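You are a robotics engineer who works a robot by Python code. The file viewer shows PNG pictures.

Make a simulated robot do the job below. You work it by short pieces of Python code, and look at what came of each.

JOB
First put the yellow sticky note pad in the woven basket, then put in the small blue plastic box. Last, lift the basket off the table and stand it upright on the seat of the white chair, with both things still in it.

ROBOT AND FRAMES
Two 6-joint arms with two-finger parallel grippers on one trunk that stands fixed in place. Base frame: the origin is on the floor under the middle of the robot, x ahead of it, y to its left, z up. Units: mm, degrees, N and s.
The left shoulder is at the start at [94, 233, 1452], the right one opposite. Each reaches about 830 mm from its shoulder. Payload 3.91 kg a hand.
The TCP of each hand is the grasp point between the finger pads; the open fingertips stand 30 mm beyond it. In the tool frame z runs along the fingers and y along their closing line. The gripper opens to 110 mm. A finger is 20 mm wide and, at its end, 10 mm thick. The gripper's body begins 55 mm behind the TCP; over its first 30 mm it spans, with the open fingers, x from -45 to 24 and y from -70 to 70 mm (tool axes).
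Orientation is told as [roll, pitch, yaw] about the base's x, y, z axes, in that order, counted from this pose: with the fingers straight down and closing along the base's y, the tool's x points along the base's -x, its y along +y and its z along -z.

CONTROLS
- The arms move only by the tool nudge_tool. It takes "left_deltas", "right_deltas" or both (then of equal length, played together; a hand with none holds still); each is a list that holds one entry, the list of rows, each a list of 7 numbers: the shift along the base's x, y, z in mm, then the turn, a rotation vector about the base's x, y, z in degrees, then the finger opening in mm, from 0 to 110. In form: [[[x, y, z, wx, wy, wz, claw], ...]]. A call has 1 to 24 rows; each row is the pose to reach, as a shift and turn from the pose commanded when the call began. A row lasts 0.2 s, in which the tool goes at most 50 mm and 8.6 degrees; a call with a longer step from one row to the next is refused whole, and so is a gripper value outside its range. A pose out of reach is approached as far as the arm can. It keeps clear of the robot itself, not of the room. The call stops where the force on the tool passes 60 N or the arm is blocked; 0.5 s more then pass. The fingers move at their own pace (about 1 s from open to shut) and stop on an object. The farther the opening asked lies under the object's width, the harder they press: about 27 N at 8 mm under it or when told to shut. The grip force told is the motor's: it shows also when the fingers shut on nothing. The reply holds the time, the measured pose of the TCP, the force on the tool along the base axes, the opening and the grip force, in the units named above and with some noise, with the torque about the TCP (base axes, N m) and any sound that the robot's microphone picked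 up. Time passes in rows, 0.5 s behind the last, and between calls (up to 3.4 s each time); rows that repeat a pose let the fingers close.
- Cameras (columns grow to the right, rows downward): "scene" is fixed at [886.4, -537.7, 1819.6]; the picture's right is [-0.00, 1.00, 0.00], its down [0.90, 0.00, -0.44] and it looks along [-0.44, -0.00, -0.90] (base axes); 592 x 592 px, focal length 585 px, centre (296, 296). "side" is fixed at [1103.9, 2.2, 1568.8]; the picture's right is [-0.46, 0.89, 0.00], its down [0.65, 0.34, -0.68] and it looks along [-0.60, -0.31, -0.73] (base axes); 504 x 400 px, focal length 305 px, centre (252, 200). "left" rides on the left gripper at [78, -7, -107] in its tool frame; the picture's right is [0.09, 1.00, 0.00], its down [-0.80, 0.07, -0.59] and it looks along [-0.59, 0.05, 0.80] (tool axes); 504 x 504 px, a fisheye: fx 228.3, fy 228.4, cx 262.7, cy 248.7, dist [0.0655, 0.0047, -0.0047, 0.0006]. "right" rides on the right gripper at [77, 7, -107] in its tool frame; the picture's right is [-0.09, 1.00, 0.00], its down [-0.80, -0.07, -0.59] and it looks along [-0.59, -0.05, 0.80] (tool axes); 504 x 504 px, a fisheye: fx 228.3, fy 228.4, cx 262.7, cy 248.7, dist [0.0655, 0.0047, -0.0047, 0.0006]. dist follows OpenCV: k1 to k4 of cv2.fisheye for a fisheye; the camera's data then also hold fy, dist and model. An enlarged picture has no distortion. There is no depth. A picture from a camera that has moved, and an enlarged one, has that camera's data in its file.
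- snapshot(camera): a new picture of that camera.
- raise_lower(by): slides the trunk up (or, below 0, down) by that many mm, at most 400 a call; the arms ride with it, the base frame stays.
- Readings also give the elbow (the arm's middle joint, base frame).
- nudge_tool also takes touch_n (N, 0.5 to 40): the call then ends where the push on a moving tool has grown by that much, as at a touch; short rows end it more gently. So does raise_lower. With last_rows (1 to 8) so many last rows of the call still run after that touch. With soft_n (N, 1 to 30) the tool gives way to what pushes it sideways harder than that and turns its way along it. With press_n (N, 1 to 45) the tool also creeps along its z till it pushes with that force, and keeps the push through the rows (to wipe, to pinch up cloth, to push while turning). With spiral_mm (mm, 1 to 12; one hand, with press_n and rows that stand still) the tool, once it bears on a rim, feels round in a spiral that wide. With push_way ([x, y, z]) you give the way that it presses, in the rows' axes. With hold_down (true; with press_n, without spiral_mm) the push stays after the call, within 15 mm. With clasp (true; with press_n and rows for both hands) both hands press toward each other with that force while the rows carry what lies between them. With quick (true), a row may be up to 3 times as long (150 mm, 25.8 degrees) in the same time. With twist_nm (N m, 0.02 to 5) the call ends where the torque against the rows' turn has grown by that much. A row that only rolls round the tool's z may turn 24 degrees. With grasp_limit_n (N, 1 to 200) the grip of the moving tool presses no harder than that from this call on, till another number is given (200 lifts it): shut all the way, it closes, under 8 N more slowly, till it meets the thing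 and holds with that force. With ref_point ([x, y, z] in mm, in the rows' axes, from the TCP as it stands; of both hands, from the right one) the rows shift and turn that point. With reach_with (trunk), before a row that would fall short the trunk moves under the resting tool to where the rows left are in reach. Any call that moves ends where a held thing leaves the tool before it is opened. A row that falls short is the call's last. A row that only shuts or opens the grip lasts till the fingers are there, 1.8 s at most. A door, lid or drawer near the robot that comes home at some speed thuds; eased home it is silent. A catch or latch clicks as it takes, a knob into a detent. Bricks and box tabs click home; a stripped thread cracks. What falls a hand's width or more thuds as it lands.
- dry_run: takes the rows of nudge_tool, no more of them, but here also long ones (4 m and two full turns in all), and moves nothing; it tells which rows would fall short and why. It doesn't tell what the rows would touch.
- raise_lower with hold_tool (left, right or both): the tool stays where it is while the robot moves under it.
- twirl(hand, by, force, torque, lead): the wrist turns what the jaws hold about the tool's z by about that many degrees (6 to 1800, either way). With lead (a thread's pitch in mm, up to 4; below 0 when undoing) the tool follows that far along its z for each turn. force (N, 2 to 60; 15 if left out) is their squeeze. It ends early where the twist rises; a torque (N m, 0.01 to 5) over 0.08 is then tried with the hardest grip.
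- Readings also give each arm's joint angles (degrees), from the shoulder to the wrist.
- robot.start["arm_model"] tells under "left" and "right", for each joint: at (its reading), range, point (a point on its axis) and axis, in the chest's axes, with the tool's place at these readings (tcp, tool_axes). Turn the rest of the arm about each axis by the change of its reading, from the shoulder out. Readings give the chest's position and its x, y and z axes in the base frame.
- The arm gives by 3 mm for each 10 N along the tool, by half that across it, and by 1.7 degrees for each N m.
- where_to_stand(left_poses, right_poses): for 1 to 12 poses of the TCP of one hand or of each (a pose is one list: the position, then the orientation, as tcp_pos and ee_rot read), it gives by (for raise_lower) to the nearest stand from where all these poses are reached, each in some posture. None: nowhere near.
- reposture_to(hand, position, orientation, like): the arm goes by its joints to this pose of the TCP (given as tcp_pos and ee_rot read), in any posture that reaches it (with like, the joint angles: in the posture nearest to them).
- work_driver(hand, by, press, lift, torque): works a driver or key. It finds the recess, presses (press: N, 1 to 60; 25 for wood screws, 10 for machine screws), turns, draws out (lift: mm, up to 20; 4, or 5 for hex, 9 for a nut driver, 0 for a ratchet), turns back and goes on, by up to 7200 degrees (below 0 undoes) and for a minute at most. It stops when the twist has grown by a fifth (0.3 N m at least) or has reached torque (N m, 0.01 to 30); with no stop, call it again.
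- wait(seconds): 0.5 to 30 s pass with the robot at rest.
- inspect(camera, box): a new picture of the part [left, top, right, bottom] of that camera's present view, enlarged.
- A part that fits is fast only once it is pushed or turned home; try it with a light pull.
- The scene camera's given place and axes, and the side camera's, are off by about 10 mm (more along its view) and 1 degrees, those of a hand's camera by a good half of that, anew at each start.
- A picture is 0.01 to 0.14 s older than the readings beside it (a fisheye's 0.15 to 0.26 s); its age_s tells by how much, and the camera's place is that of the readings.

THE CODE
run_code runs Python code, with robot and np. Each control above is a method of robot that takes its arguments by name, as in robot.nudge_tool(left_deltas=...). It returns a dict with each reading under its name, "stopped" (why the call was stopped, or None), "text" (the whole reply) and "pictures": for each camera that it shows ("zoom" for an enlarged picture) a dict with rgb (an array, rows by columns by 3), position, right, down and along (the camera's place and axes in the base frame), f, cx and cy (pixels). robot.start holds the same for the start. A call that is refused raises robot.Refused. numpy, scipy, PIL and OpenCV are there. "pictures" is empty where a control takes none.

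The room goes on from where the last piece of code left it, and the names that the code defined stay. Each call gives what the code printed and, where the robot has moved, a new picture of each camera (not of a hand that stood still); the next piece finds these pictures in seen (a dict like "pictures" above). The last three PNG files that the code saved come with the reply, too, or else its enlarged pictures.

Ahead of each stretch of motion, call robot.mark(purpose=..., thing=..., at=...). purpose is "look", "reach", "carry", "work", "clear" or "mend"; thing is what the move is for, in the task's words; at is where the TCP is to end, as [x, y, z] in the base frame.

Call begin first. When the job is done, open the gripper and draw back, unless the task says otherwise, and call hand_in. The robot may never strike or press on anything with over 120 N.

Request:
begin()

```text
The code runs in /workdir/runs/start0.
t: 0.0
left_tcp_pos: [599.1, -11.6, 1161.8]
left_ee_rot: [-0.1, 0.1, 0.1]
left_ft_force: [0.1, -0.4, -0.1]
left_torque: [0.04, 0.01, 0.01]
left_grip_width: 110.0
left_gripper_force: 0.0
left_joint angles: [53.4, -17.1, 0.0, 64.0, -5.7, -115.1, 22.5]
left_elbow: [344.2, 96.0, 1251.5]
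right_tcp_pos: [303.3, -462.4, 1168.8]
right_ee_rot: [0.1, 0.1, 0.1]
right_ft_force: [-0.5, -1.1, 0.9]
right_torque: [0.0, 0.03, 0.01]
right_grip_width: 110.1
right_gripper_force: 0.0
right_joint angles: [-31.9, 105.0, 0.0, 125.7, 83.6, -55.5, 33.8]
right_elbow: [88.0, -577.3, 1527.8]
trunk travel left (down, up): [-940.0, 0.0]
chest position: [5.3, -3.3, 1445.5]
chest axes: [[1.0, 0.0, -0.0035], [0.0, 1.0, 0.0026], [0.0035, -0.0026, 1.0]]
at 0 s; pictures: scene, right, left, side
```

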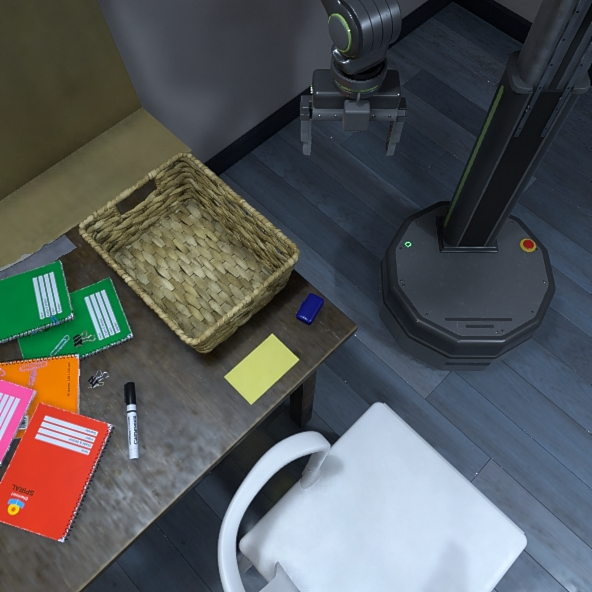

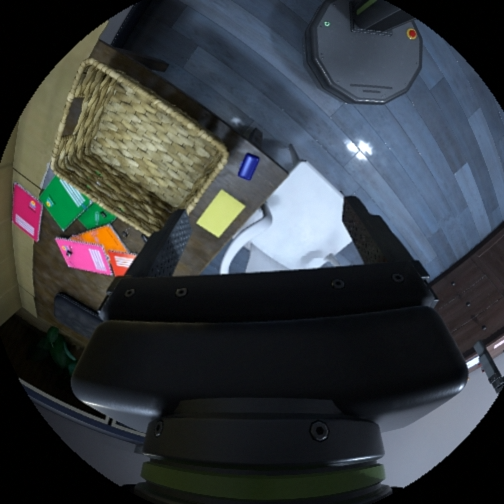

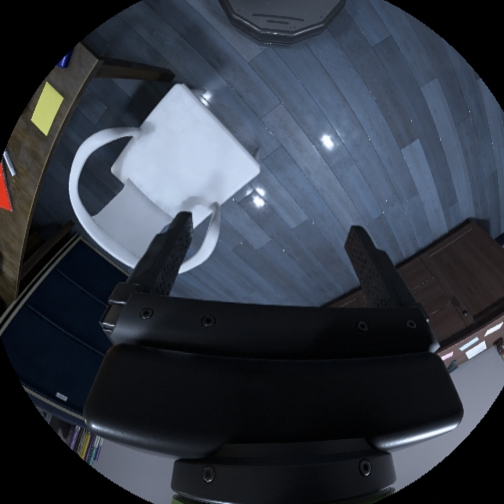

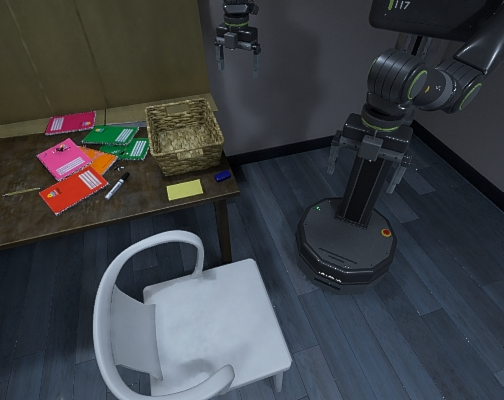

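```python
import json
from PIL import Image
print(robot.start.keys())
print(robot.start['arm_model'])
P0=robot.start['pictures']
for k,v in P0.items():
    print(k,{a:b for a,b in v.items() if a!='rgb'})
Z={}
def zoom(name,cam,box):
    r=robot.inspect(camera=cam,box=box)
    p=r['pictures']['zoom']; Z[name]=p
    Image.fromarray(p['rgb']).save(name+'.png')
    print(name,p['rgb'].shape,{a:b for a,b in p.items() if a!='rgb'})
    return p
zoom('a1','scene',[205,270,365,430])
zoom('a2','side',[145,130,255,240])
zoom('a3','right',[180,130,300,250])
```

```text
dict_keys(['stopped', 'text', 't', 'left_tcp_pos', 'left_ee_rot', 'left_ft_force', 'left_torque', 'left_grip_width', 'left_gripper_force', 'left_joint angles', 'left_elbow', 'right_tcp_pos', 'right_ee_rot', 'right_ft_force', 'right_torque', 'right_grip_width', 'right_gripper_force', 'right_joint angles', 'right_elbow', 'trunk travel left (down, up)', 'chest position', 'chest axes', 'pictures', 'arm_model'])
{'left': {'at': [53.37, -17.15, 0.0, 64.0, -5.71, -115.06, 22.51], 'range': [[-66.0, 170.0], [-23.0, 147.0], [0.0, 0.0], [2.0, 144.0], [-164.0, 164.0], [-115.0, 115.0], [-172.0, 172.0]], 'point': [[74.9, 168.8, 0.0], [88.8, 237.1, 6.6], [160.9, 197.0, -58.3], [341.0, 99.6, -194.3], [425.6, 62.6, -172.4], [590.2, -5.2, -87.6], [590.5, -5.5, -142.6]], 'axis': [[0.0009, -0.9696, -0.2448], [0.5939, -0.1965, 0.7802], [0.0, 0.0, 0.0], [-0.4193, -0.9032, 0.0917], [-0.8348, 0.3439, -0.4299], [-0.3817, -0.9243, 0.0019], [-0.0057, 0.0045, 1.0]], 'slides': [False, False, False, False, False, False, False], 'tcp': [591.3, -6.1, -277.6], 'tool_axes': [[-1.0, -0.0012, -0.0057], [-0.0012, 1.0, -0.0045], [0.0057, -0.0045, -1.0]]}, 'right': {'at': [-31.86, 105.0, 0.0, 125.74, 83.62, -55.53, 33.77], 'range': [[-66.0, 170.0], [-23.0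, 147.0], [0.0, 0.0], [2.0, 144.0], [-164.0, 164.0], [-115.0, 115.0], [-172.0, 172.0]], 'point': [[74.9, -161.2, 0.9], [65.7, -230.5, 3.6], [66.3, -331.9, 30.8], [84.6, -571.2, 84.3], [158.5, -546.0, 30.2], [294.1, -455.9, -81.0], [294.4, -456.0, -136.0]], 'axis': [[-0.0009, -0.9683, 0.25], [-0.8511, 0.132, 0.5082], [0.0, 0.0, 0.0], [0.525, 0.2236, 0.8212], [0.6877, 0.457, -0.5641], [0.5566, -0.8307, 0.0056], [0.005, -0.0034, -1.0]], 'slides': [False, False, False, False, False, False, False], 'tcp': [295.0, -456.5, -271.0], 'tool_axes': [[-1.0, -0.001, -0.005], [-0.001, 1.0, -0.0034], [0.005, -0.0034, -1.0]]}}
scene {'position': array([ 886.4, -537.7, 1819.6]), 'right': array([-0.0048,  1.    ,  0.    ]), 'down': array([ 0.8978,  0.0043, -0.4404]), 'along': array([-0.4404, -0.0021, -0.8978]), 'f': 584.6, 'cx': 296.0, 'cy': 296.0, 'age_s': 0.052}
right {'position': array([ 225.7, -456.8, 1276.9]), 'right': array([0.0868, 0.9962, 0.0022]), 'down': array([ 0.8027, -0.0712,  0.5921]), 'along': array([ 0.5901, -0.0497, -0.8058]), 'f': 228.3, 'cx': 262.7, 'cy': 248.7, 'fy': 228.4, 'dist': array([ 0.0655,  0.0047, -0.0047,  0.0006]), 'model': 'fisheye', 'age_s': 0.217}
left {'position': array([ 522.2,  -19.2, 1269.7]), 'right': array([-8.840e-02,  9.961e-01,  2.000e-04]), 'down': array([0.8024, 0.071 , 0.5926]), 'along': array([ 0.5903,  0.0526, -0.8055]), 'f': 228.3, 'cx': 262.7, 'cy': 248.7, 'fy': 228.4, 'dist': array([ 0.0655,  0.0047, -0.0047,  0.0006]), 'model': 'fisheye', 'age_s': 0.236}
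side {'position': array([1103.9,    2.2, 1568.8]), 'right': array([-0.4586,  0.8886,  0.    ]), 'down': array([ 0.6509,  0.3359, -0.6808]), 'along': array([-0.605 , -0.3122, -0.7324]), 'f': 305.0, 'cx': 252.0, 'cy': 200.0, 'age_s': 0.043}
a1 (592, 592, 3) {'position': array([ 886.4, -537.7, 1819.6]), 'right': array([-0.0048,  1.    ,  0.    ]), 'down': array([ 0.8978,  0.0043, -0.4404]), 'along': array([-0.4404, -0.0021, -0.8978]), 'f': 2163.0, 'cx': 336.7, 'cy': 96.2, 'age_s': 0.052}
a2 (400, 504, 3) {'position': array([1103.9,    2.2, 1568.8]), 'right': array([-0.4586,  0.8886,  0.    ]), 'down': array([ 0.6509,  0.3359, -0.6808]), 'along': array([-0.605 , -0.3122, -0.7324]), 'f': 1109.2, 'cx': 441.1, 'cy': 254.5, 'age_s': 0.043}
a3 (504, 504, 3) {'position': array([ 225.7, -456.8, 1276.9]), 'right': array([0.0868, 0.9962, 0.0022]), 'down': array([ 0.8027, -0.0712,  0.5921]), 'along': array([ 0.5901, -0.0497, -0.8058]), 'f': 856.2, 'cx': 349.5, 'cy': 498.8, 'age_s': 0.217}
at 0 s; pictures: a1.png, a2.png, a3.png
```

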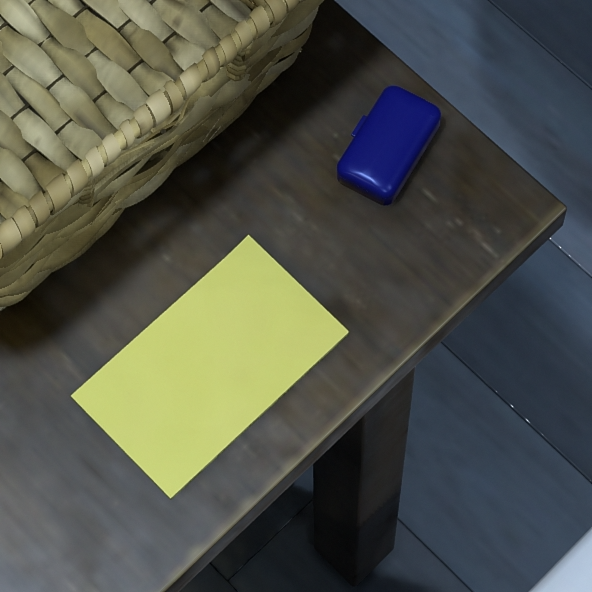

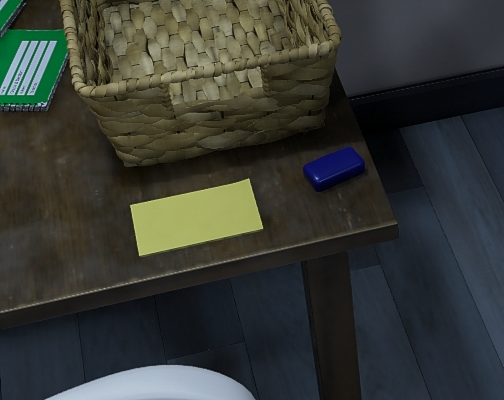

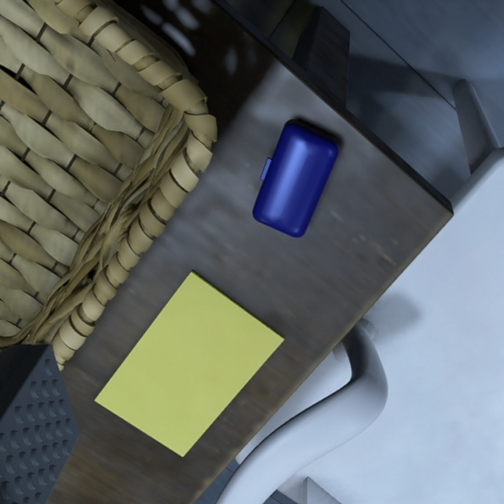

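```python
import cv2
np.set_printoptions(precision=1,suppress=True)
def ray(p,uv):
    if p.get('model')=='fisheye':
        K=np.array([[p['f'],0,p['cx']],[0,p['fy'],p['cy']],[0,0,1]])
        x,y=cv2.fisheye.undistortPoints(np.array([[uv]],float),K,np.array(p['dist']))[0,0]
    else:
        x=(uv[0]-p['cx'])/p['f']; y=(uv[1]-p['cy'])/p['f']
    d=np.array(p['right'])*x+np.array(p['down'])*y+np.array(p['along'])
    return np.array(p['position'],float),d/np.linalg.norm(d)
def tri(*obs):
    A=np.zeros((3,3));b=np.zeros(3);R=[]
    for p,uv in obs:
        o,d=ray(p,uv);M=np.eye(3)-np.outer(d,d);A+=M;b+=M@o;R.append((o,M))
    X=np.linalg.solve(A,b)
    return X,np.array([np.linalg.norm(M@(X-o)) for o,M in R])
def onz(p,uv,z):
    o,d=ray(p,uv);return o+d*(z-o[2])/d[2]
def proj(p,X):
    v=np.array(X,float)-p['position'];c=np.array([v@p['right'],v@p['down'],v@p['along']])
    if p.get('model')=='fisheye':
        K=np.array([[p['f'],0,p['cx']],[0,p['fy'],p['cy']],[0,0,1]])
        return cv2.fisheye.distortPoints(np.array([[c[:2]/c[2]]]),K,np.array(p['dist']))[0,0]
    return np.array([p['cx']+p['f']*c[0]/c[2],p['cy']+p['f']*c[1]/c[2]])
obs={'padA':[(248.5,235),(248,179),(192,272)],'padB':[(348,331),(262.5,228),(284,340)],'padC':[(170.5,497),(139.5,254.5),(183.5,456.5)],'padD':[(71,396.5),(131,205),(95,400)],
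'tcorner':[(565,208),(397,223),(452,212)],'box':[(389,138),(334,164),(296,181)]}
for k,v in obs.items():
    print(k,tri(*zip([Z['a1'],Z['a2'],Z['a3']],v)), tri((Z['a1'],v[0]),(Z['a3'],v[2]))[0],tri((Z['a1'],v[0]),(Z['a2'],v[1]))[0])
zoom('b1','scene',[65,135,315,385])
zoom('b2','side',[130,85,245,185])
zoom('b3','right',[40,45,240,245])
```

```text
padA (array([ 430.1, -582.2,  742.7]), array([11.7,  9.3,  7.2])) [ 433.7 -584.3  721.1] [ 437.4 -582.2  753.9]
padB (array([ 483.9, -528.6,  741.5]), array([11.9,  9.2,  6.8])) [ 488.8 -529.4  721.4] [ 490.6 -528.9  752.5]
padC (array([ 573.2, -618.3,  740.6]), array([12.7, 10.5,  8.2])) [ 580.5 -620.9  720.5] [ 579.  -618.1  752.9]
padD (array([ 519.7, -672. ,  739.6]), array([12.7, 10.8,  7.8])) [ 526.  -676.5  718.7] [ 525.5 -671.4  751.2]
tcorner (array([ 408.9, -411.1,  736. ]), array([12.7,  9.1,  6.4])) [ 411.9 -408.6  712.5] [ 418.5 -411.6  748.8]
box (array([ 376.1, -506.3,  752.8]), array([12.2,  9. ,  6.8])) [ 378.1 -506.8  729.5] [ 384.1 -506.8  763.3]
b1 (592, 592, 3) {'position': array([ 886.4, -537.7, 1819.6]), 'right': array([-0.,  1.,  0.]), 'down': array([ 0.9,  0. , -0.4]), 'along': array([-0.4, -0. , -0.9]), 'f': 1384.3, 'cx': 547.0, 'cy': 381.2, 'age_s': 0.052}
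b2 (400, 504, 3) {'position': array([1103.9,    2.2, 1568.8]), 'right': array([-0.5,  0.9,  0. ]), 'down': array([ 0.7,  0.3, -0.7]), 'along': array([-0.6, -0.3, -0.7]), 'f': 1220.1, 'cx': 510.0, 'cy': 460.0, 'age_s': 0.043}
b3 (504, 504, 3) {'position': array([ 225.7, -456.8, 1276.9]), 'right': array([0.1, 1. , 0. ]), 'down': array([ 0.8, -0.1,  0.6]), 'along': array([ 0.6, -0. , -0.8]), 'f': 236.8, 'cx': 507.7, 'cy': 507.7, 'age_s': 0.217}
at 0 s; pictures: b1.png, b2.png, b3.png
```

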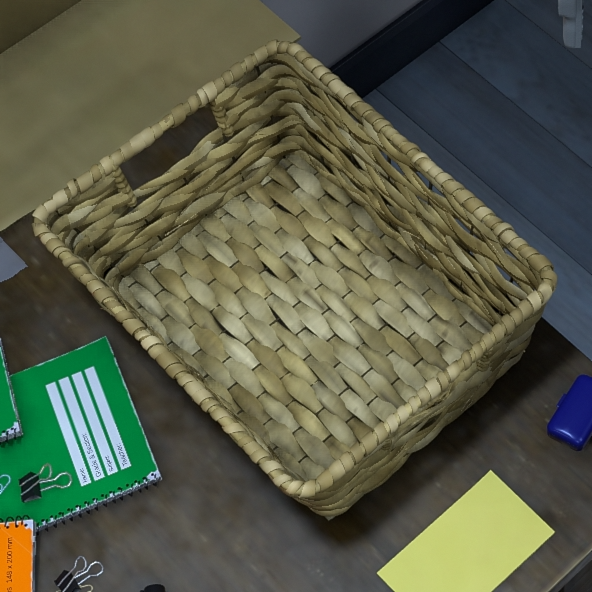

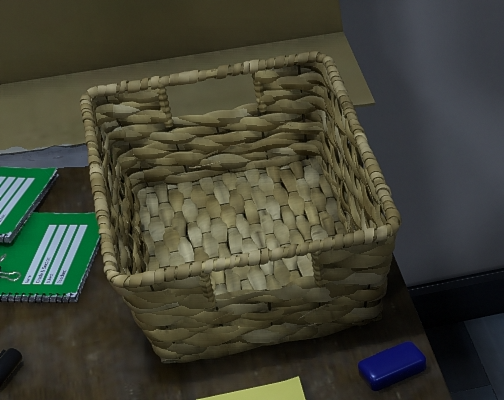

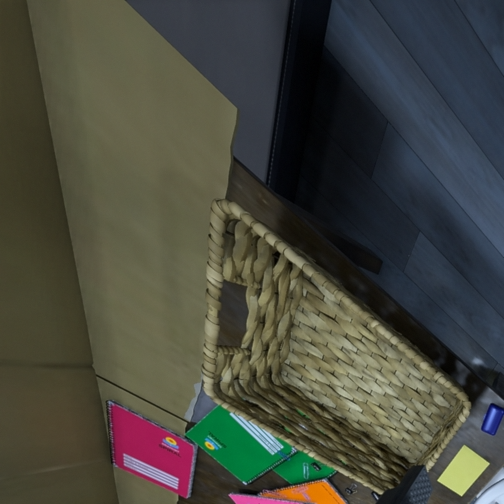

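```python
zoom('c1','scene',[210,262,540,592])
zoom('c2','side',[80,220,306,400])
zoom('c3','left',[60,70,270,280])
```

```text
c1 (592, 592, 3) {'position': array([ 886.4, -537.7, 1819.6]), 'right': array([-0.,  1.,  0.]), 'down': array([ 0.9,  0. , -0.4]), 'along': array([-0.4, -0. , -0.9]), 'f': 1048.7, 'cx': 154.3, 'cy': 61.0, 'age_s': 0.052}
c2 (400, 504, 3) {'position': array([1103.9,    2.2, 1568.8]), 'right': array([-0.5,  0.9,  0. ]), 'down': array([ 0.7,  0.3, -0.7]), 'along': array([-0.6, -0.3, -0.7]), 'f': 677.9, 'cx': 383.1, 'cy': -44.4, 'age_s': 0.043}
c3 (504, 504, 3) {'position': array([ 522.2,  -19.2, 1269.7]), 'right': array([-0.1,  1. ,  0. ]), 'down': array([0.8, 0.1, 0.6]), 'along': array([ 0.6,  0.1, -0.8]), 'f': 335.6, 'cx': 491.0, 'cy': 438.8, 'age_s': 0.236}
at 0 s; pictures: c1.png, c2.png, c3.png
```

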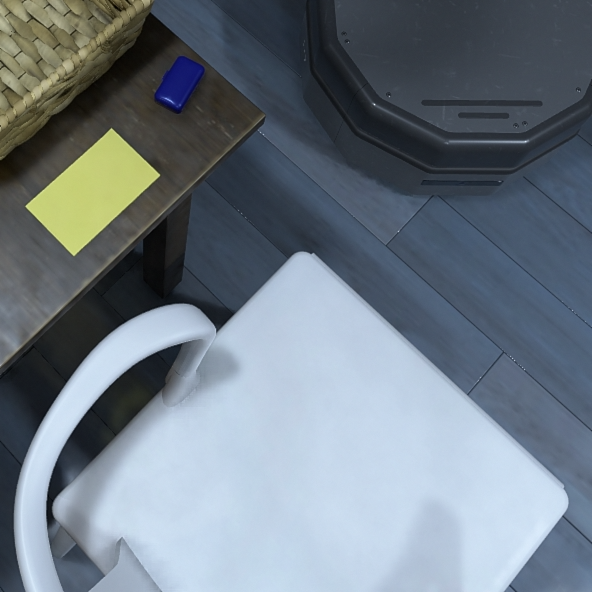

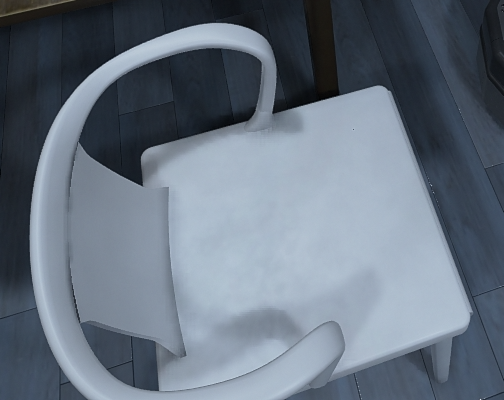

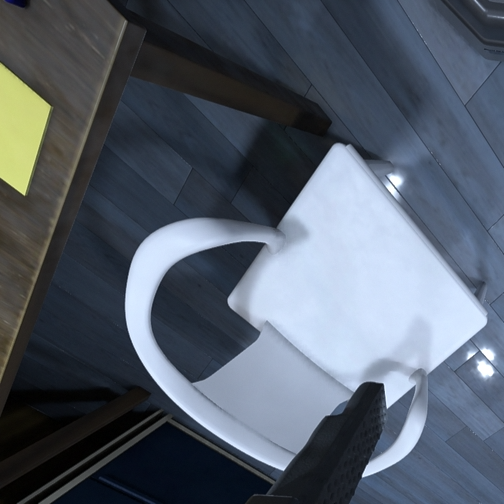

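```python
zoom('d1','scene',[290,55,420,185])
zoom('d2','side',[195,10,285,90])
zoom('d3','side',[315,105,425,205])
```

```text
d1 (592, 592, 3) {'position': array([ 886.4, -537.7, 1819.6]), 'right': array([-0.,  1.,  0.]), 'down': array([ 0.9,  0. , -0.4]), 'along': array([-0.4, -0. , -0.9]), 'f': 2662.2, 'cx': 27.3, 'cy': 1097.5, 'age_s': 0.052}
d2 (400, 504, 3) {'position': array([1103.9,    2.2, 1568.8]), 'right': array([-0.5,  0.9,  0. ]), 'down': array([ 0.7,  0.3, -0.7]), 'along': array([-0.6, -0.3, -0.7]), 'f': 1525.2, 'cx': 312.0, 'cy': 950.0, 'age_s': 0.043}
d3 (400, 504, 3) {'position': array([1103.9,    2.2, 1568.8]), 'right': array([-0.5,  0.9,  0. ]), 'down': array([ 0.7,  0.3, -0.7]), 'along': array([-0.6, -0.3, -0.7]), 'f': 1220.1, 'cx': -220.0, 'cy': 380.0, 'age_s': 0.043}
at 0 s; pictures: d1.png, d2.png, d3.png
```

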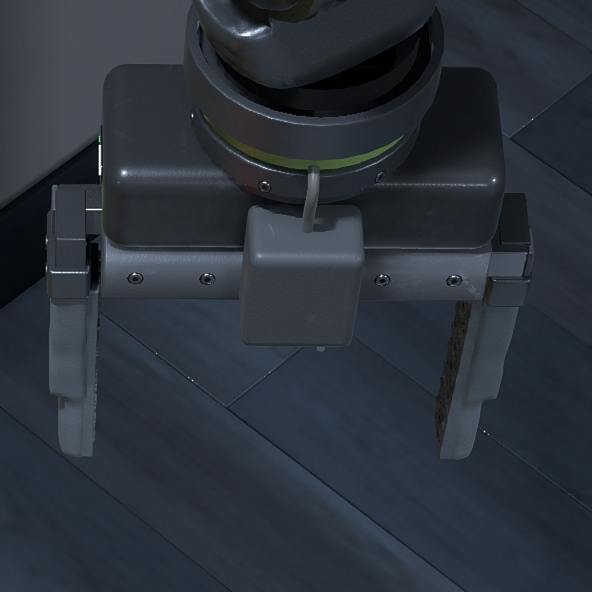

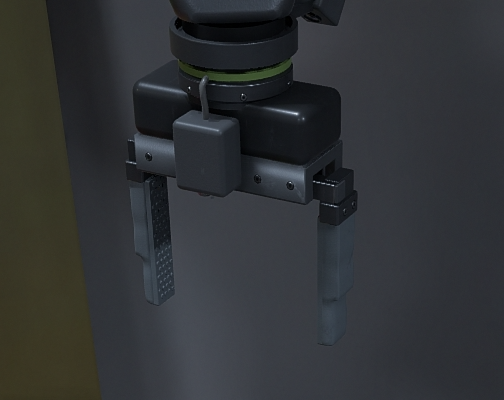

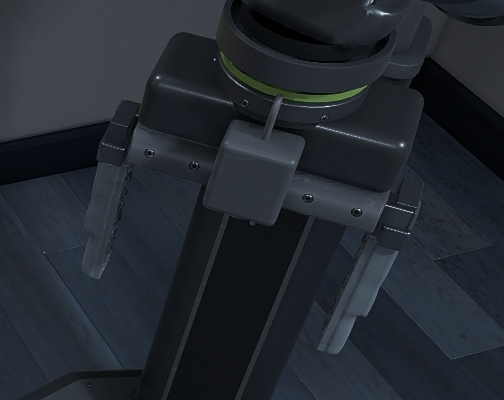

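```python
zoom('e1','scene',[375,190,565,380])
zoom('e2','side',[285,190,410,290])
zoom('e3','right',[300,0,430,130])
```

```text
e1 (592, 592, 3) {'position': array([ 886.4, -537.7, 1819.6]), 'right': array([-0.,  1.,  0.]), 'down': array([ 0.9,  0. , -0.4]), 'along': array([-0.4, -0. , -0.9]), 'f': 1821.5, 'cx': -246.1, 'cy': 330.3, 'age_s': 0.052}
e2 (400, 504, 3) {'position': array([1103.9,    2.2, 1568.8]), 'right': array([-0.5,  0.9,  0. ]), 'down': array([ 0.7,  0.3, -0.7]), 'along': array([-0.6, -0.3, -0.7]), 'f': 1220.1, 'cx': -130.0, 'cy': 40.0, 'age_s': 0.043}
e3 (504, 504, 3) {'position': array([ 225.7, -456.8, 1276.9]), 'right': array([0.1, 1. , 0. ]), 'down': array([ 0.8, -0.1,  0.6]), 'along': array([ 0.6, -0. , -0.8]), 'f': 256.2, 'cx': -45.8, 'cy': 549.4, 'age_s': 0.217}
at 0 s; pictures: e1.png, e2.png, e3.png
```

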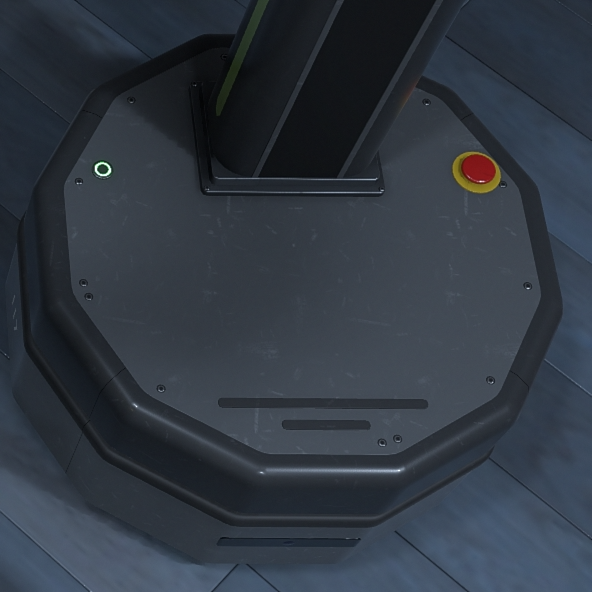

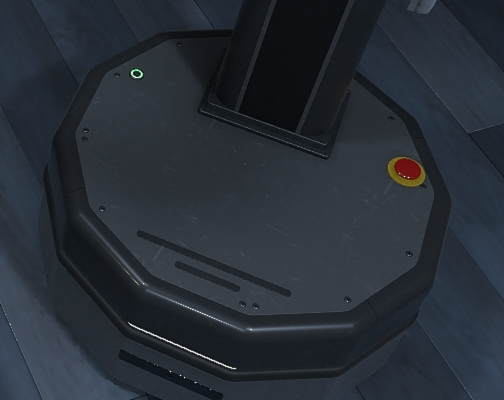

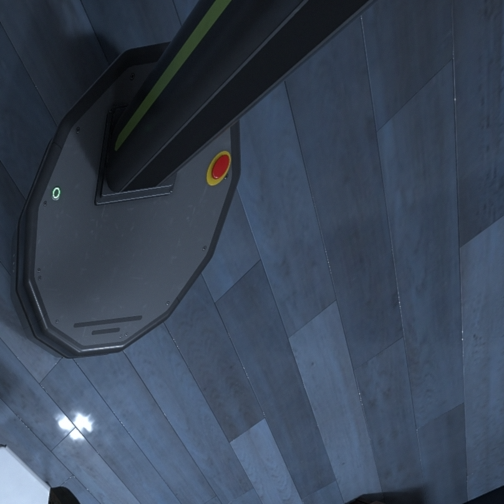

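```python
zoom('f1','scene',[0,250,300,550])
zoom('f2','side',[25,105,165,220])
zoom('f3','right',[30,165,150,285])
```

```text
f1 (592, 592, 3) {'position': array([ 886.4, -537.7, 1819.6]), 'right': array([-0.,  1.,  0.]), 'down': array([ 0.9,  0. , -0.4]), 'along': array([-0.4, -0. , -0.9]), 'f': 1153.6, 'cx': 584.1, 'cy': 90.8, 'age_s': 0.052}
f2 (400, 504, 3) {'position': array([1103.9,    2.2, 1568.8]), 'right': array([-0.5,  0.9,  0. ]), 'down': array([ 0.7,  0.3, -0.7]), 'along': array([-0.6, -0.3, -0.7]), 'f': 1061.0, 'cx': 798.1, 'cy': 330.4, 'age_s': 0.043}
f3 (504, 504, 3) {'position': array([ 225.7, -456.8, 1276.9]), 'right': array([0.1, 1. , 0. ]), 'down': array([ 0.8, -0.1,  0.6]), 'along': array([ 0.6, -0. , -0.8]), 'f': 512.7, 'cx': 775.4, 'cy': 333.6, 'age_s': 0.217}
at 0 s; pictures: f1.png, f2.png, f3.png
```

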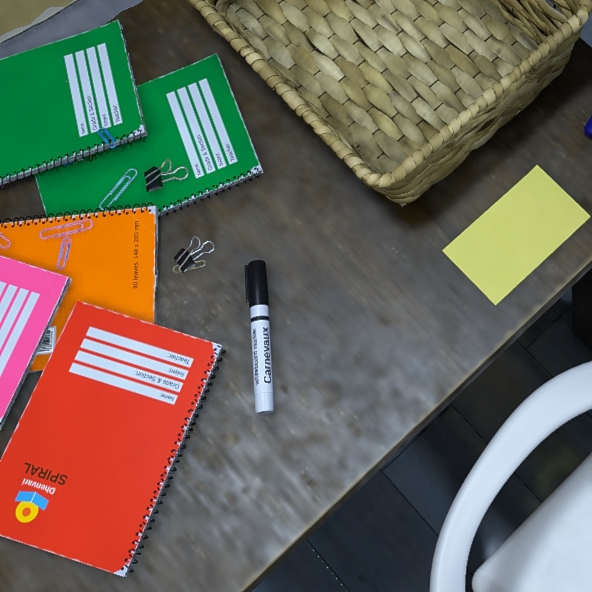

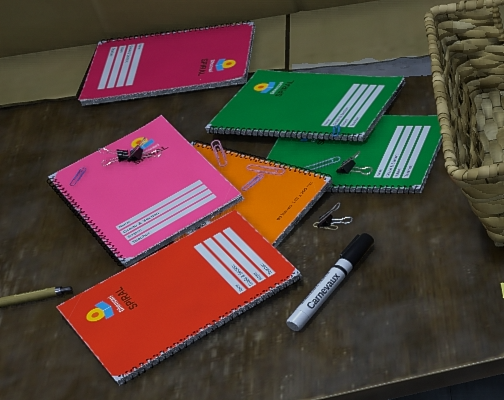

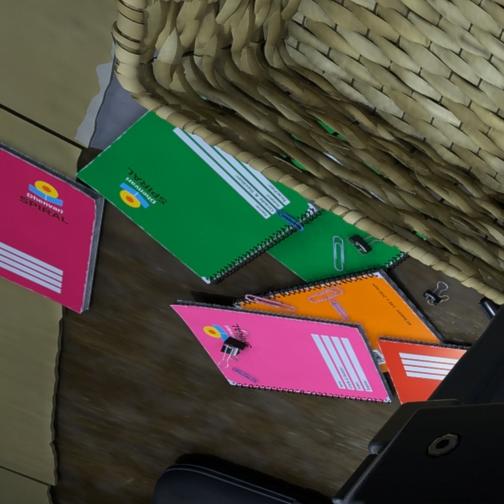

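```python
zoom('g1','left',[0,40,130,170])
zoom('g2','right',[210,145,360,295])
zoom('g3','left',[215,0,345,130])
```

```text
g1 (504, 504, 3) {'position': array([ 522.2,  -19.2, 1269.7]), 'right': array([-0.1,  1. ,  0. ]), 'down': array([0.8, 0.1, 0.6]), 'along': array([ 0.6,  0.1, -0.8]), 'f': 287.8, 'cx': 617.0, 'cy': 617.0, 'age_s': 0.236}
g2 (504, 504, 3) {'position': array([ 225.7, -456.8, 1276.9]), 'right': array([0.1, 1. , 0. ]), 'down': array([ 0.8, -0.1,  0.6]), 'along': array([ 0.6, -0. , -0.8]), 'f': 695.6, 'cx': 172.6, 'cy': 353.2, 'age_s': 0.217}
g3 (504, 504, 3) {'position': array([ 522.2,  -19.2, 1269.7]), 'right': array([-0.1,  1. ,  0. ]), 'down': array([0.8, 0.1, 0.6]), 'along': array([ 0.6,  0.1, -0.8]), 'f': 434.0, 'cx': 197.0, 'cy': 747.5, 'age_s': 0.236}
at 0 s; pictures: g1.png, g2.png, g3.png
```

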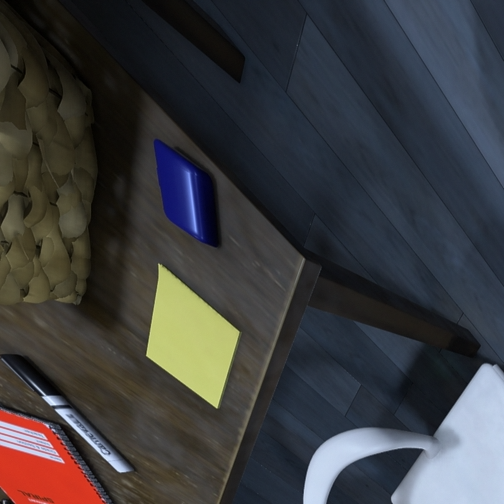

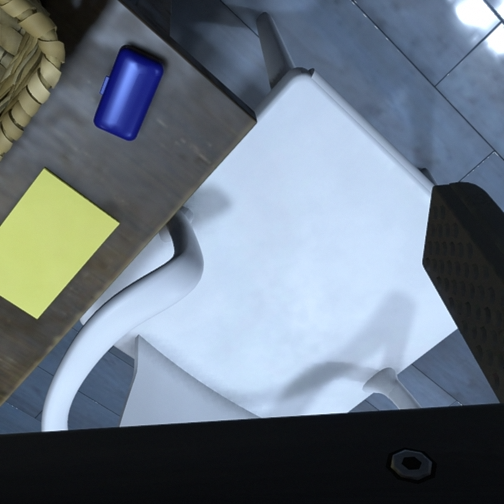

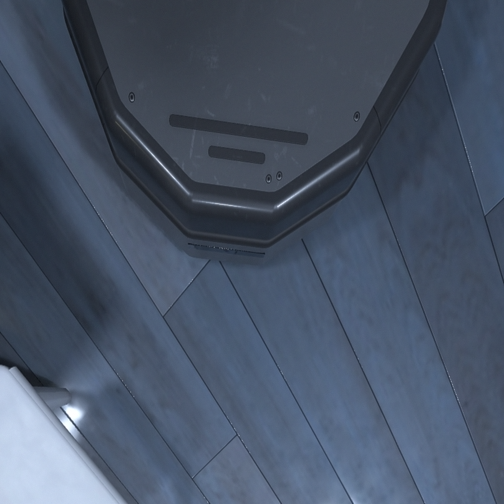

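```python
from scipy.optimize import least_squares
from scipy.spatial.transform import Rotation as Rot
camof={'a1':'scene','a2':'side','a3':'right','b1':'scene','b2':'side','b3':'right','c1':'scene','c2':'side','c3':'left','d1':'scene','d2':'side','d3':'side','e1':'scene','e2':'side','e3':'right','f1':'scene','f2':'side','f3':'right','g1':'left','g2':'right','g3':'left'}
L={'padA':{'a1':(248.5,235),'a2':(248,179),'a3':(192,272),'g1':(160,264)},
'padB':{'a1':(348,331),'a2':(262.5,228),'a3':(284,340),'g1':(240,332)},
'padC':{'a1':(170.5,497),'a2':(139.5,254.5),'a3':(183.5,456.5),'g1':(218,408)},
'padD':{'a1':(71,396.5),'a2':(131,205),'a3':(95,400),'g1':(147,356)},
'tcorner':{'a1':(565,208),'a2':(397,223),'a3':(452,212),'g1':(305,257)},
'green':{'e1':(103,169),'e2':(136.5,73.5),'e3':(56,193)},
'estop':{'e1':(478.5,167.5),'e2':(407,168),'e3':(221,166)},
'sL':{'e1':(161,388.5),'e2':(102,208.5),'g3':(132,97)},
'sR':{'e1':(490.5,380),'e2':(347.5,299.5),'g3':(357,116),'e3':(168,305)},
's1':{'e1':(382.5,442.5),'e2':(243,304),'g3':(268.5,178.5)},
's3':{'e1':(528,286),'e2':(409,254),'e3':(204,247)},
'floor':{'g3':(163,316),'c1':(387,244)},
'red1':{'f1':(221,345),'f2':(299,271)},'red2':{'f1':(124,575),'f2':(118,379)},'red3':{'f1':(77,301),'f2':(235,210),'f3':(379,338)},
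'gr1':{'f1':(119,20),'f2':(403,77)},'or':{'f1':(156,207),'f2':(330,178),'f3':(383,270)},
'back':{'c1':(122,538),'c2':(168,187),'c3':(267,321),'g2':(137,335)}}
cams=['scene','side','right','left']; names=list(L)
R0=np.diag([-1.,1,-1])
def toolR(rpy): return Rot.from_euler('xyz',rpy,degrees=True).as_matrix()@R0
def corr(p,c):
    q=dict(p);M=np.array([p['right'],p['down'],p['along']]).T
    M2=M@Rot.from_rotvec(np.radians(c[3:])).as_matrix()
    q['position']=p['position']+M@c[:3];q['right'],q['down'],q['along']=M2.T
    return q
S=robot.start
def T(h,v): return np.array(S[h+'_tcp_pos'])+toolR(S[h+'_ee_rot'])@np.array(v)
def res(x,verbose=False):
    C={c:x[6*i:6*i+6] for i,c in enumerate(cams)}; g=x[24:29]; X=x[29:].reshape(-1,3); r=[]
    for c in cams:
        s=1 if c in('scene','side') else .6
        r+=list(C[c]/(np.array([7,7,12,.7,.7,.7])*s))
    for n,Xi in zip(names,X):
        for k,uv in L[n].items():
            e=(proj(corr(Z[k],C[camof[k]]),Xi)-uv); r+=list(e/(1.0 if n.startswith(('pad','s','green')) else 1.6))
            if verbose and np.abs(e).max()>1.5: print(n,k,e)
    xs,y1,y2,zs,xt=g
    G=[('right','d1',(xs,-y2,zs),(135,278),1),('right','d1',(xs,-y1,zs),(207.5,279),1),('right','d1',(xs,y1,zs),(382,280.5),1),('right','d1',(xs,y2,zs),(454,281),1),
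       ('right','d2',(xs,-y2,zs),(148.5,156.5),1),('right','d2',(xs,y1,zs),(257.5,178.5),1),('right','d2',(xs,y2,zs),(290.5,185.5),1),
       ('left','d3',(xs,-y2,zs),(150,153),1),('left','d3',(xs,-y1,zs),(194,165),1),('left','d3',(xs,y1,zs),(307.5,198.5),1),('left','d3',(xs,y2,zs),(356.5,212.5),1),
       ('right','d1',(xt,-55,30),(93,457),2),('right','d1',(xt,55,30),(441,460),2),('right','d2',(xt,-55,30),(158,306),2),('right','d2',(xt,55,30),(318,343),2),('left','d3',(xt,-55,30),(97,279),2),('left','d3',(xt,55,30),(317,350),2)]
    for h,k,v,uv,s in G:
        e=proj(corr(Z[k],C[camof[k]]),T(h,v))-uv; r+=list(e/(2*s))
        if verbose: print(h,k,e)
    r+=[(xt+8)/2,(xs+24)/3,X[names.index('floor')][2]/2,(X[names.index('sL')][1]+X[names.index('sR')][1])/6,(X[names.index('sL')][2]-X[names.index('sR')][2])/2]
    r+=list((X[:4,2]-X[:4,2].mean())/.5)
    return np.array(r)
x0=np.r_[np.zeros(24),[-24,25,45,-60,-8],np.concatenate([tri(*[(Z[k],uv) for k,uv in L[n].items()])[0] for n in names])]
sol=least_squares(res,x0,loss='soft_l1');res(sol.x,True)
CC={c:sol.x[6*i:6*i+6] for i,c in enumerate(cams)}
print(sol.cost,{k:list(np.round(v,2)) for k,v in CC.items()},sol.x[24:29])
XX=dict(zip(names,sol.x[29:].reshape(-1,3)))
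cov=np.linalg.inv(sol.jac.T@sol.jac);sd=np.sqrt(np.diag(cov))[29:].reshape(-1,3)
for n,s in zip(names,sd): print(n,XX[n],s)
```

```text
sR e3 [-0.6 -1.5]
or f3 [-1.7  0.9]
right d1 [0.2 0.5]
right d1 [-0.2 -0. ]
right d1 [ 0.2 -0.3]
right d1 [ 0.3 -0.3]
right d2 [0.2 0.2]
right d2 [-0.2  0.2]
right d2 [-0.4 -0.2]
left d3 [-0.5  0. ]
left d3 [0.4 0.8]
left d3 [ 0.2 -0.2]
left d3 [-0.1 -0.3]
right d1 [ 1.9 -0.2]
right d1 [-4.  -0.7]
right d2 [ 2.2 -0.1]
right d2 [-1.7  0.1]
left d3 [2.9 0.7]
left d3 [-2.4 -1. ]
13.846091816417003 {'scene': [np.float64(0.19), np.float64(-3.15), np.float64(9.52), np.float64(0.4), np.float64(0.15), np.float64(-0.3)], 'side': [np.float64(0.88), np.float64(1.89), np.float64(0.01), np.float64(-0.26), np.float64(-0.23), np.float64(-0.1)], 'right': [np.float64(0.65), np.float64(2.82), np.float64(-5.88), np.float64(-0.28), np.float64(-0.59), np.float64(-0.44)], 'left': [np.float64(-3.52), np.float64(-5.27), np.float64(-1.1), np.float64(0.06), np.float64(-0.38), np.float64(-0.26)]} [-22.9  25.1  45.9 -64.   -9.2]
padA [ 429.7 -583.6  743.8] [2.9 1.7 2.8]
padB [ 483.6 -529.8  743.4] [2.9 1.7 2.8]
padC [ 573.2 -618.8  743.5] [2.8 2.  2.8]
padD [ 520.1 -672.7  743.4] [2.9 2.1 2.8]
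tcorner [ 407.8 -412.6  735.8] [3.1 1.6 3.1]
green [ -79.7 -189.7  259.1] [6.5 3.3 8. ]
estop [-82.8 184.  263.8] [7.5 4.7 9.4]
sL [ 159.3 -152.9  256.1] [5.5 2.9 7.3]
sR [148.  159.5 256.3] [6.  3.7 7.5]
s1 [212.6  48.  255.6] [5.7 3.3 7.6]
s3 [ 44.3 214.3 252.9] [6.7 4.3 8.6]
floor [ 334.5 -120.1    0.1] [5.8 4.2 2. ]
red1 [ 617.6 -868.4  757.9] [3.3 3.6 4.9]
red2 [ 812.4 -924.2  748.8] [3.1 4.1 5.2]
red3 [  578.1 -1007.9   759.5] [3.2 3.7 4. ]
gr1 [  271.6 -1030.1   751. ] [5.3 5.1 6.1]
or [ 483.8 -951.1  758.4] [3.3 3.4 4.1]
back [ 829.  -571.1  411.9] [4.1 3.5 5.9]
at 0 s; pictures: none, as the robot has not moved
```

```python
def cz(k): return corr(Z[k],CC[camof[k]])
def zoom(name,cam,box):
    r=robot.inspect(camera=cam,box=box)
    p=r['pictures']['zoom']; Z[name]=p; camof[name]=cam
    Image.fromarray(p['rgb']).save(name+'.png')
    return p
def t(**kw): return tri(*[(cz(k),uv) for k,uv in kw.items()])
print('rim N (near robot)',t(b1=(548,280),b2=(391,226),b3=(467,405)))
print('rim E',t(b1=(303,491),b2=(118,280)))
print('rim far1',t(b1=(284,46),b2=(322,57),b3=(219,205)))
print('rim far2',t(b1=(38,221),b2=(88,95),b3=(209,391)))
print('near handle',t(b2=(210,266),b1=(376,437)),t(b2=(314,247),b1=(480,345)))
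print('far handle top',t(b2=(160,83),b1=(112,162),b3=(211,350)),t(b2=(255,66),b1=(211,91),b3=(214,278)))
print('far handle bot',t(b2=(171,118),b1=(134,191),b3=(246,347)),t(b2=(255,104),b1=(217,128),b3=(247,287)))
print('bottom',onz(cz('a2'),(126,166),737),onz(cz('a2'),(325,124),737),onz(cz('b1'),(330,518),737))
print('floor in',[onz(cz('b1'),uv,747) for uv in [(298,152),(120,285)]],[onz(cz('b2'),uv,747) for uv in [(318,160),(135,190)]])
print('seat FL',t(c1=(301,252),c2=(384,87),c3=(339,144),g2=(300,73)))
print('seat FR',t(c1=(567,502),c2=(469,323),c3=(486,320)))
print('seat BL',t(c1=(53,508),c2=(143,152),c3=(228,302)))
print('post1 base',t(c1=(178,395),c2=(259,127),c3=(278,245)))
print('post2 base',t(c3=(416,375),g2=(382,382)))
print('arm1 elbow',t(c1=(200,320),c2=(262,45),g2=(186,275)))
print('arm2 elbow',t(c2=(328,333),c3=(413,440)))
print('back2',t(c2=(78,143),c3=(192,383)))
zoom('h1','scene',[280,278,340,338]);zoom('h2','side',[205,162,240,190]);zoom('h3','right',[226,144,270,188]);
```

```text
rim N (near robot) (array([ 315.9, -536.8,  865. ]), array([0.6, 0.5, 0.2]))
rim E (array([ 498. , -715.6,  864.1]), array([0.3, 0.3]))
rim far1 (array([  83.2, -770. ,  867.6]), array([2.7, 2.2, 4.8]))
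rim far2 (array([ 260.8, -954.7,  861. ]), array([2.7, 0.6, 2.4]))
near handle (array([ 443.8, -662.4,  856.6]), array([7.4, 7.4])) (array([ 371.5, -588.9,  859.3]), array([1.2, 1.2]))
far handle top (array([ 207.4, -899.9,  864.7]), array([1.9, 0.6, 2.1])) (array([ 136.5, -824.7,  869.7]), array([3.4, 0.2, 3.5]))
far handle bot (array([ 206.6, -893. ,  819.8]), array([2.3, 1.3, 2.4])) (array([ 139.5, -829.7,  821.7]), array([1.8, 0.7, 2.2]))
bottom [ 469.3 -720.   737. ] [ 308.3 -562.7  737. ] [ 470.9 -715.2  737. ]
floor in [array([ 110.1, -772.1,  747. ]), array([ 255.9, -917.5,  747. ])] [array([ 111.9, -771.6,  747. ]), array([ 259.5, -924.7,  747. ])]
seat FL (array([ 467.1, -331.2,  400.7]), array([0.5, 1.9, 1.7, 0.6]))
seat FR (array([781.7, -17.2, 397.8]), array([1.5, 1.5, 2.4]))
seat BL (array([ 794.8, -658.3,  403.2]), array([1.6, 1.2, 1.6]))
post1 base (array([ 656.2, -500.7,  400.8]), array([3. , 2.8, 0.3]))
post2 base (array([ 934.9, -197.6,  431.6]), array([0.5, 0.5]))
arm1 elbow (array([ 610.3, -483.6,  622.3]), array([1.8, 3.1, 2.6]))
arm2 elbow (array([ 949.6, -151.9,  702.3]), array([1.7, 1.7]))
back2 (array([ 891.7, -620. ,  640.1]), array([0.2, 0.2]))
at 0 s; pictures: h1.png, h2.png, h3.png
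```

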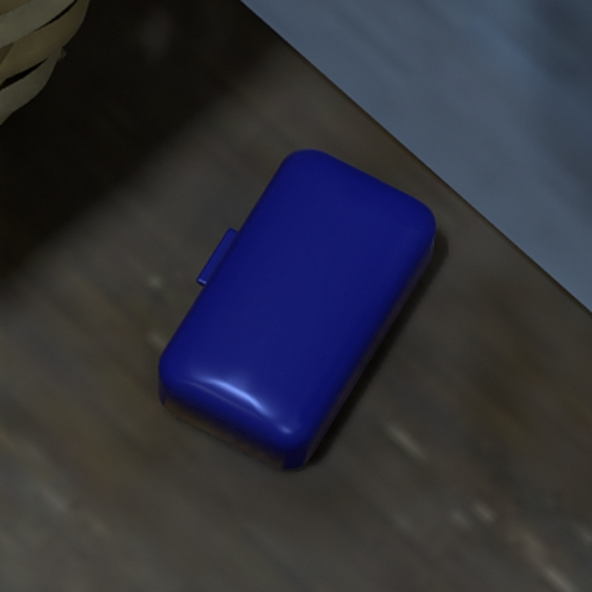

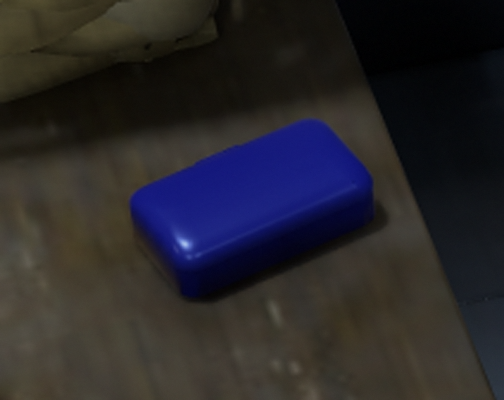

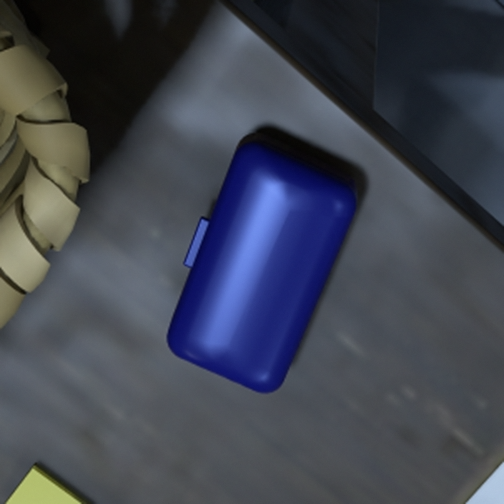

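```python
U=np.array([1,1,0])/2**.5;V=np.array([1,-1,0])/2**.5;EZ=np.array([0,0,1.])
def uv(X): return np.array([X@U,X@V,X[2]])
def xyz(u,v,z): return u*U+v*V+z*EZ
print('latch',t(h1=(229,228),h3=(202,217)),t(h1=(197,281),h3=(184,264)))
for k,c in {'h1':[(295,140),(443,208),(298,455),(150,378)],'h3':[(243,136),(362,185),(275,402),(162,349)],'h2':[(318,113),(378,184),(183,257),(125,195)]}.items():
    Q=np.array([onz(cz(k),p,754) for p in c]);print(k,Q[:,:2].tolist().__repr__()[:0],Q,Q.mean(0))
    a=(Q[2]+Q[3]-Q[0]-Q[1])/2;b=(Q[1]+Q[2]-Q[0]-Q[3])/2;print(np.linalg.norm(a),np.degrees(np.arctan2(a[1],a[0])),np.linalg.norm(b),np.degrees(np.arctan2(b[1],b[0])))
zoom('i1','left',[160,185,250,275]);zoom('i2','left',[65,105,165,205]);zoom('i3','side',[180,345,250,400]);
```

```text
latch (array([ 360.6, -522.5,  750.6]), array([0.2, 0.2])) (array([ 372.7, -529.1,  750.5]), array([0.4, 0.4]))
h1  [[ 342.1 -508.8  754. ]
 [ 357.3 -478.5  754. ]
 [ 412.8 -508.3  754. ]
 [ 396.2 -538.1  754. ]] [ 377.1 -508.4  754. ]
62.27243880261869 -28.36339246889921 33.99850501366749 62.013234062586626
h3  [[ 340.3 -508.5  754. ]
 [ 355.2 -478.3  754. ]
 [ 412.1 -508.7  754. ]
 [ 394.3 -538.6  754. ]] [ 375.4 -508.5  754. ]
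63.17654958557017 -28.61575813018549 34.23610330376855 61.48495783885154
h2  [[ 341.8 -507.6  754. ]
 [ 359.3 -478.   754. ]
 [ 408.7 -510.2  754. ]
 [ 395.1 -537.4  754. ]] [ 376.2 -508.3  754. ]
59.97739542371661 -31.10293665492035 32.34545728786274 61.21080936177189
at 0 s; pictures: i1.png, i2.png, i3.png
```

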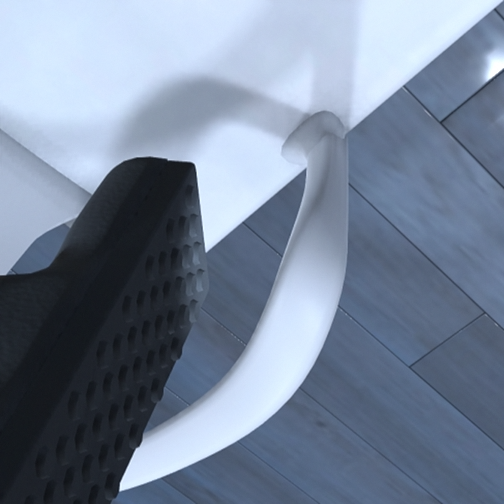

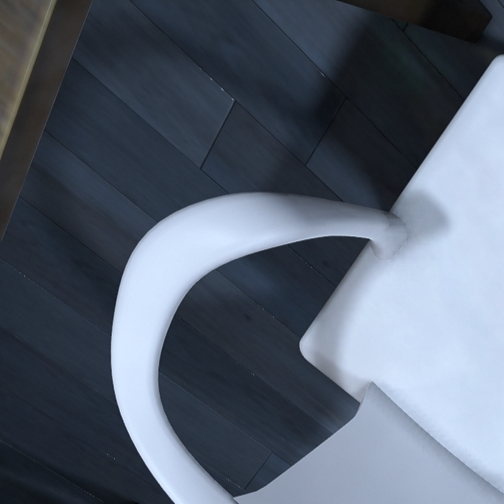

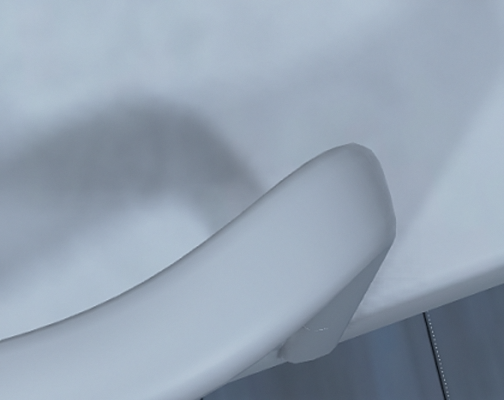

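```python
def projN(p,X):
    v=np.asarray(X,float)-p['position'];c=np.stack([v@p['right'],v@p['down'],v@p['along']],-1)
    if p.get('model')=='fisheye':
        r=np.hypot(c[...,0],c[...,1]);th=np.arctan2(r,c[...,2]);k=p['dist']
        td=th*(1+k[0]*th**2+k[1]*th**4+k[2]*th**6+k[3]*th**8);s=td/np.maximum(r,1e-9)
        return np.stack([p['cx']+p['f']*s*c[...,0],p['cy']+p['fy']*s*c[...,1]],-1)
    return np.stack([p['cx']+p['f']*c[...,0]/c[...,2],p['cy']+p['f']*c[...,1]/c[...,2]],-1)
def rect(p,z,ur,vr,s=1,step=50):
    uu,vv=np.meshgrid(np.arange(ur[0],ur[1],1/s),np.arange(vr[0],vr[1],1/s))
    X=uu[...,None]*U+vv[...,None]*V+z*EZ;m=projN(p,X).astype(np.float32)
    im=cv2.remap(p['rgb'],m[...,0],m[...,1],cv2.INTER_CUBIC);ov=im.copy()
    for u in range(int(np.ceil(ur[0]/step))*step,ur[1],step):
        x=int((u-ur[0])*s);cv2.line(ov,(x,0),(x,im.shape[0]),(255,0,0),1)
    for v in range(int(np.ceil(vr[0]/step))*step,vr[1],step):
        y=int((v-vr[0])*s);cv2.line(ov,(0,y),(im.shape[1],y),(255,0,0),1)
    im=cv2.addWeighted(im,.65,ov,.35,0)
    for u in range(int(np.ceil(ur[0]/step))*step,ur[1],step): cv2.putText(im,str(u),(int((u-ur[0])*s)+1,11),0,.38,(0,255,0),1)
    for v in range(int(np.ceil(vr[0]/step))*step,vr[1],step): cv2.putText(im,str(v),(1,int((v-vr[0])*s)-1),0,.38,(0,255,0),1)
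    return im
C0={k:corr(P0[k],CC[k]) for k in P0}
Image.fromarray(np.hstack([rect(p,400,(0,640),(500,1140)) for p in (cz('c1'),cz('c3'))])).save('r1.png')
Image.fromarray(np.hstack([rect(p,620,(0,640),(500,1140)) for p in (cz('c1'),cz('c3'),cz('c2'))])).save('r2.png')
Image.fromarray(np.hstack([rect(p,860,(-530,-100),(530,920),1.5) for p in (cz('b1'),cz('b2'),cz('b3'))])).save('r3.png')
print([uv(C0[k]['position']) for k in C0])
```

```text
[array([ 241.7, 1001.9, 1812.4]), array([-163.7,  481.3, 1283.3]), array([ 349.7,  382.4, 1267.5]), array([ 783.7,  778.6, 1567.5])]
at 0 s; pictures: r1.png, r2.png, r3.png
```

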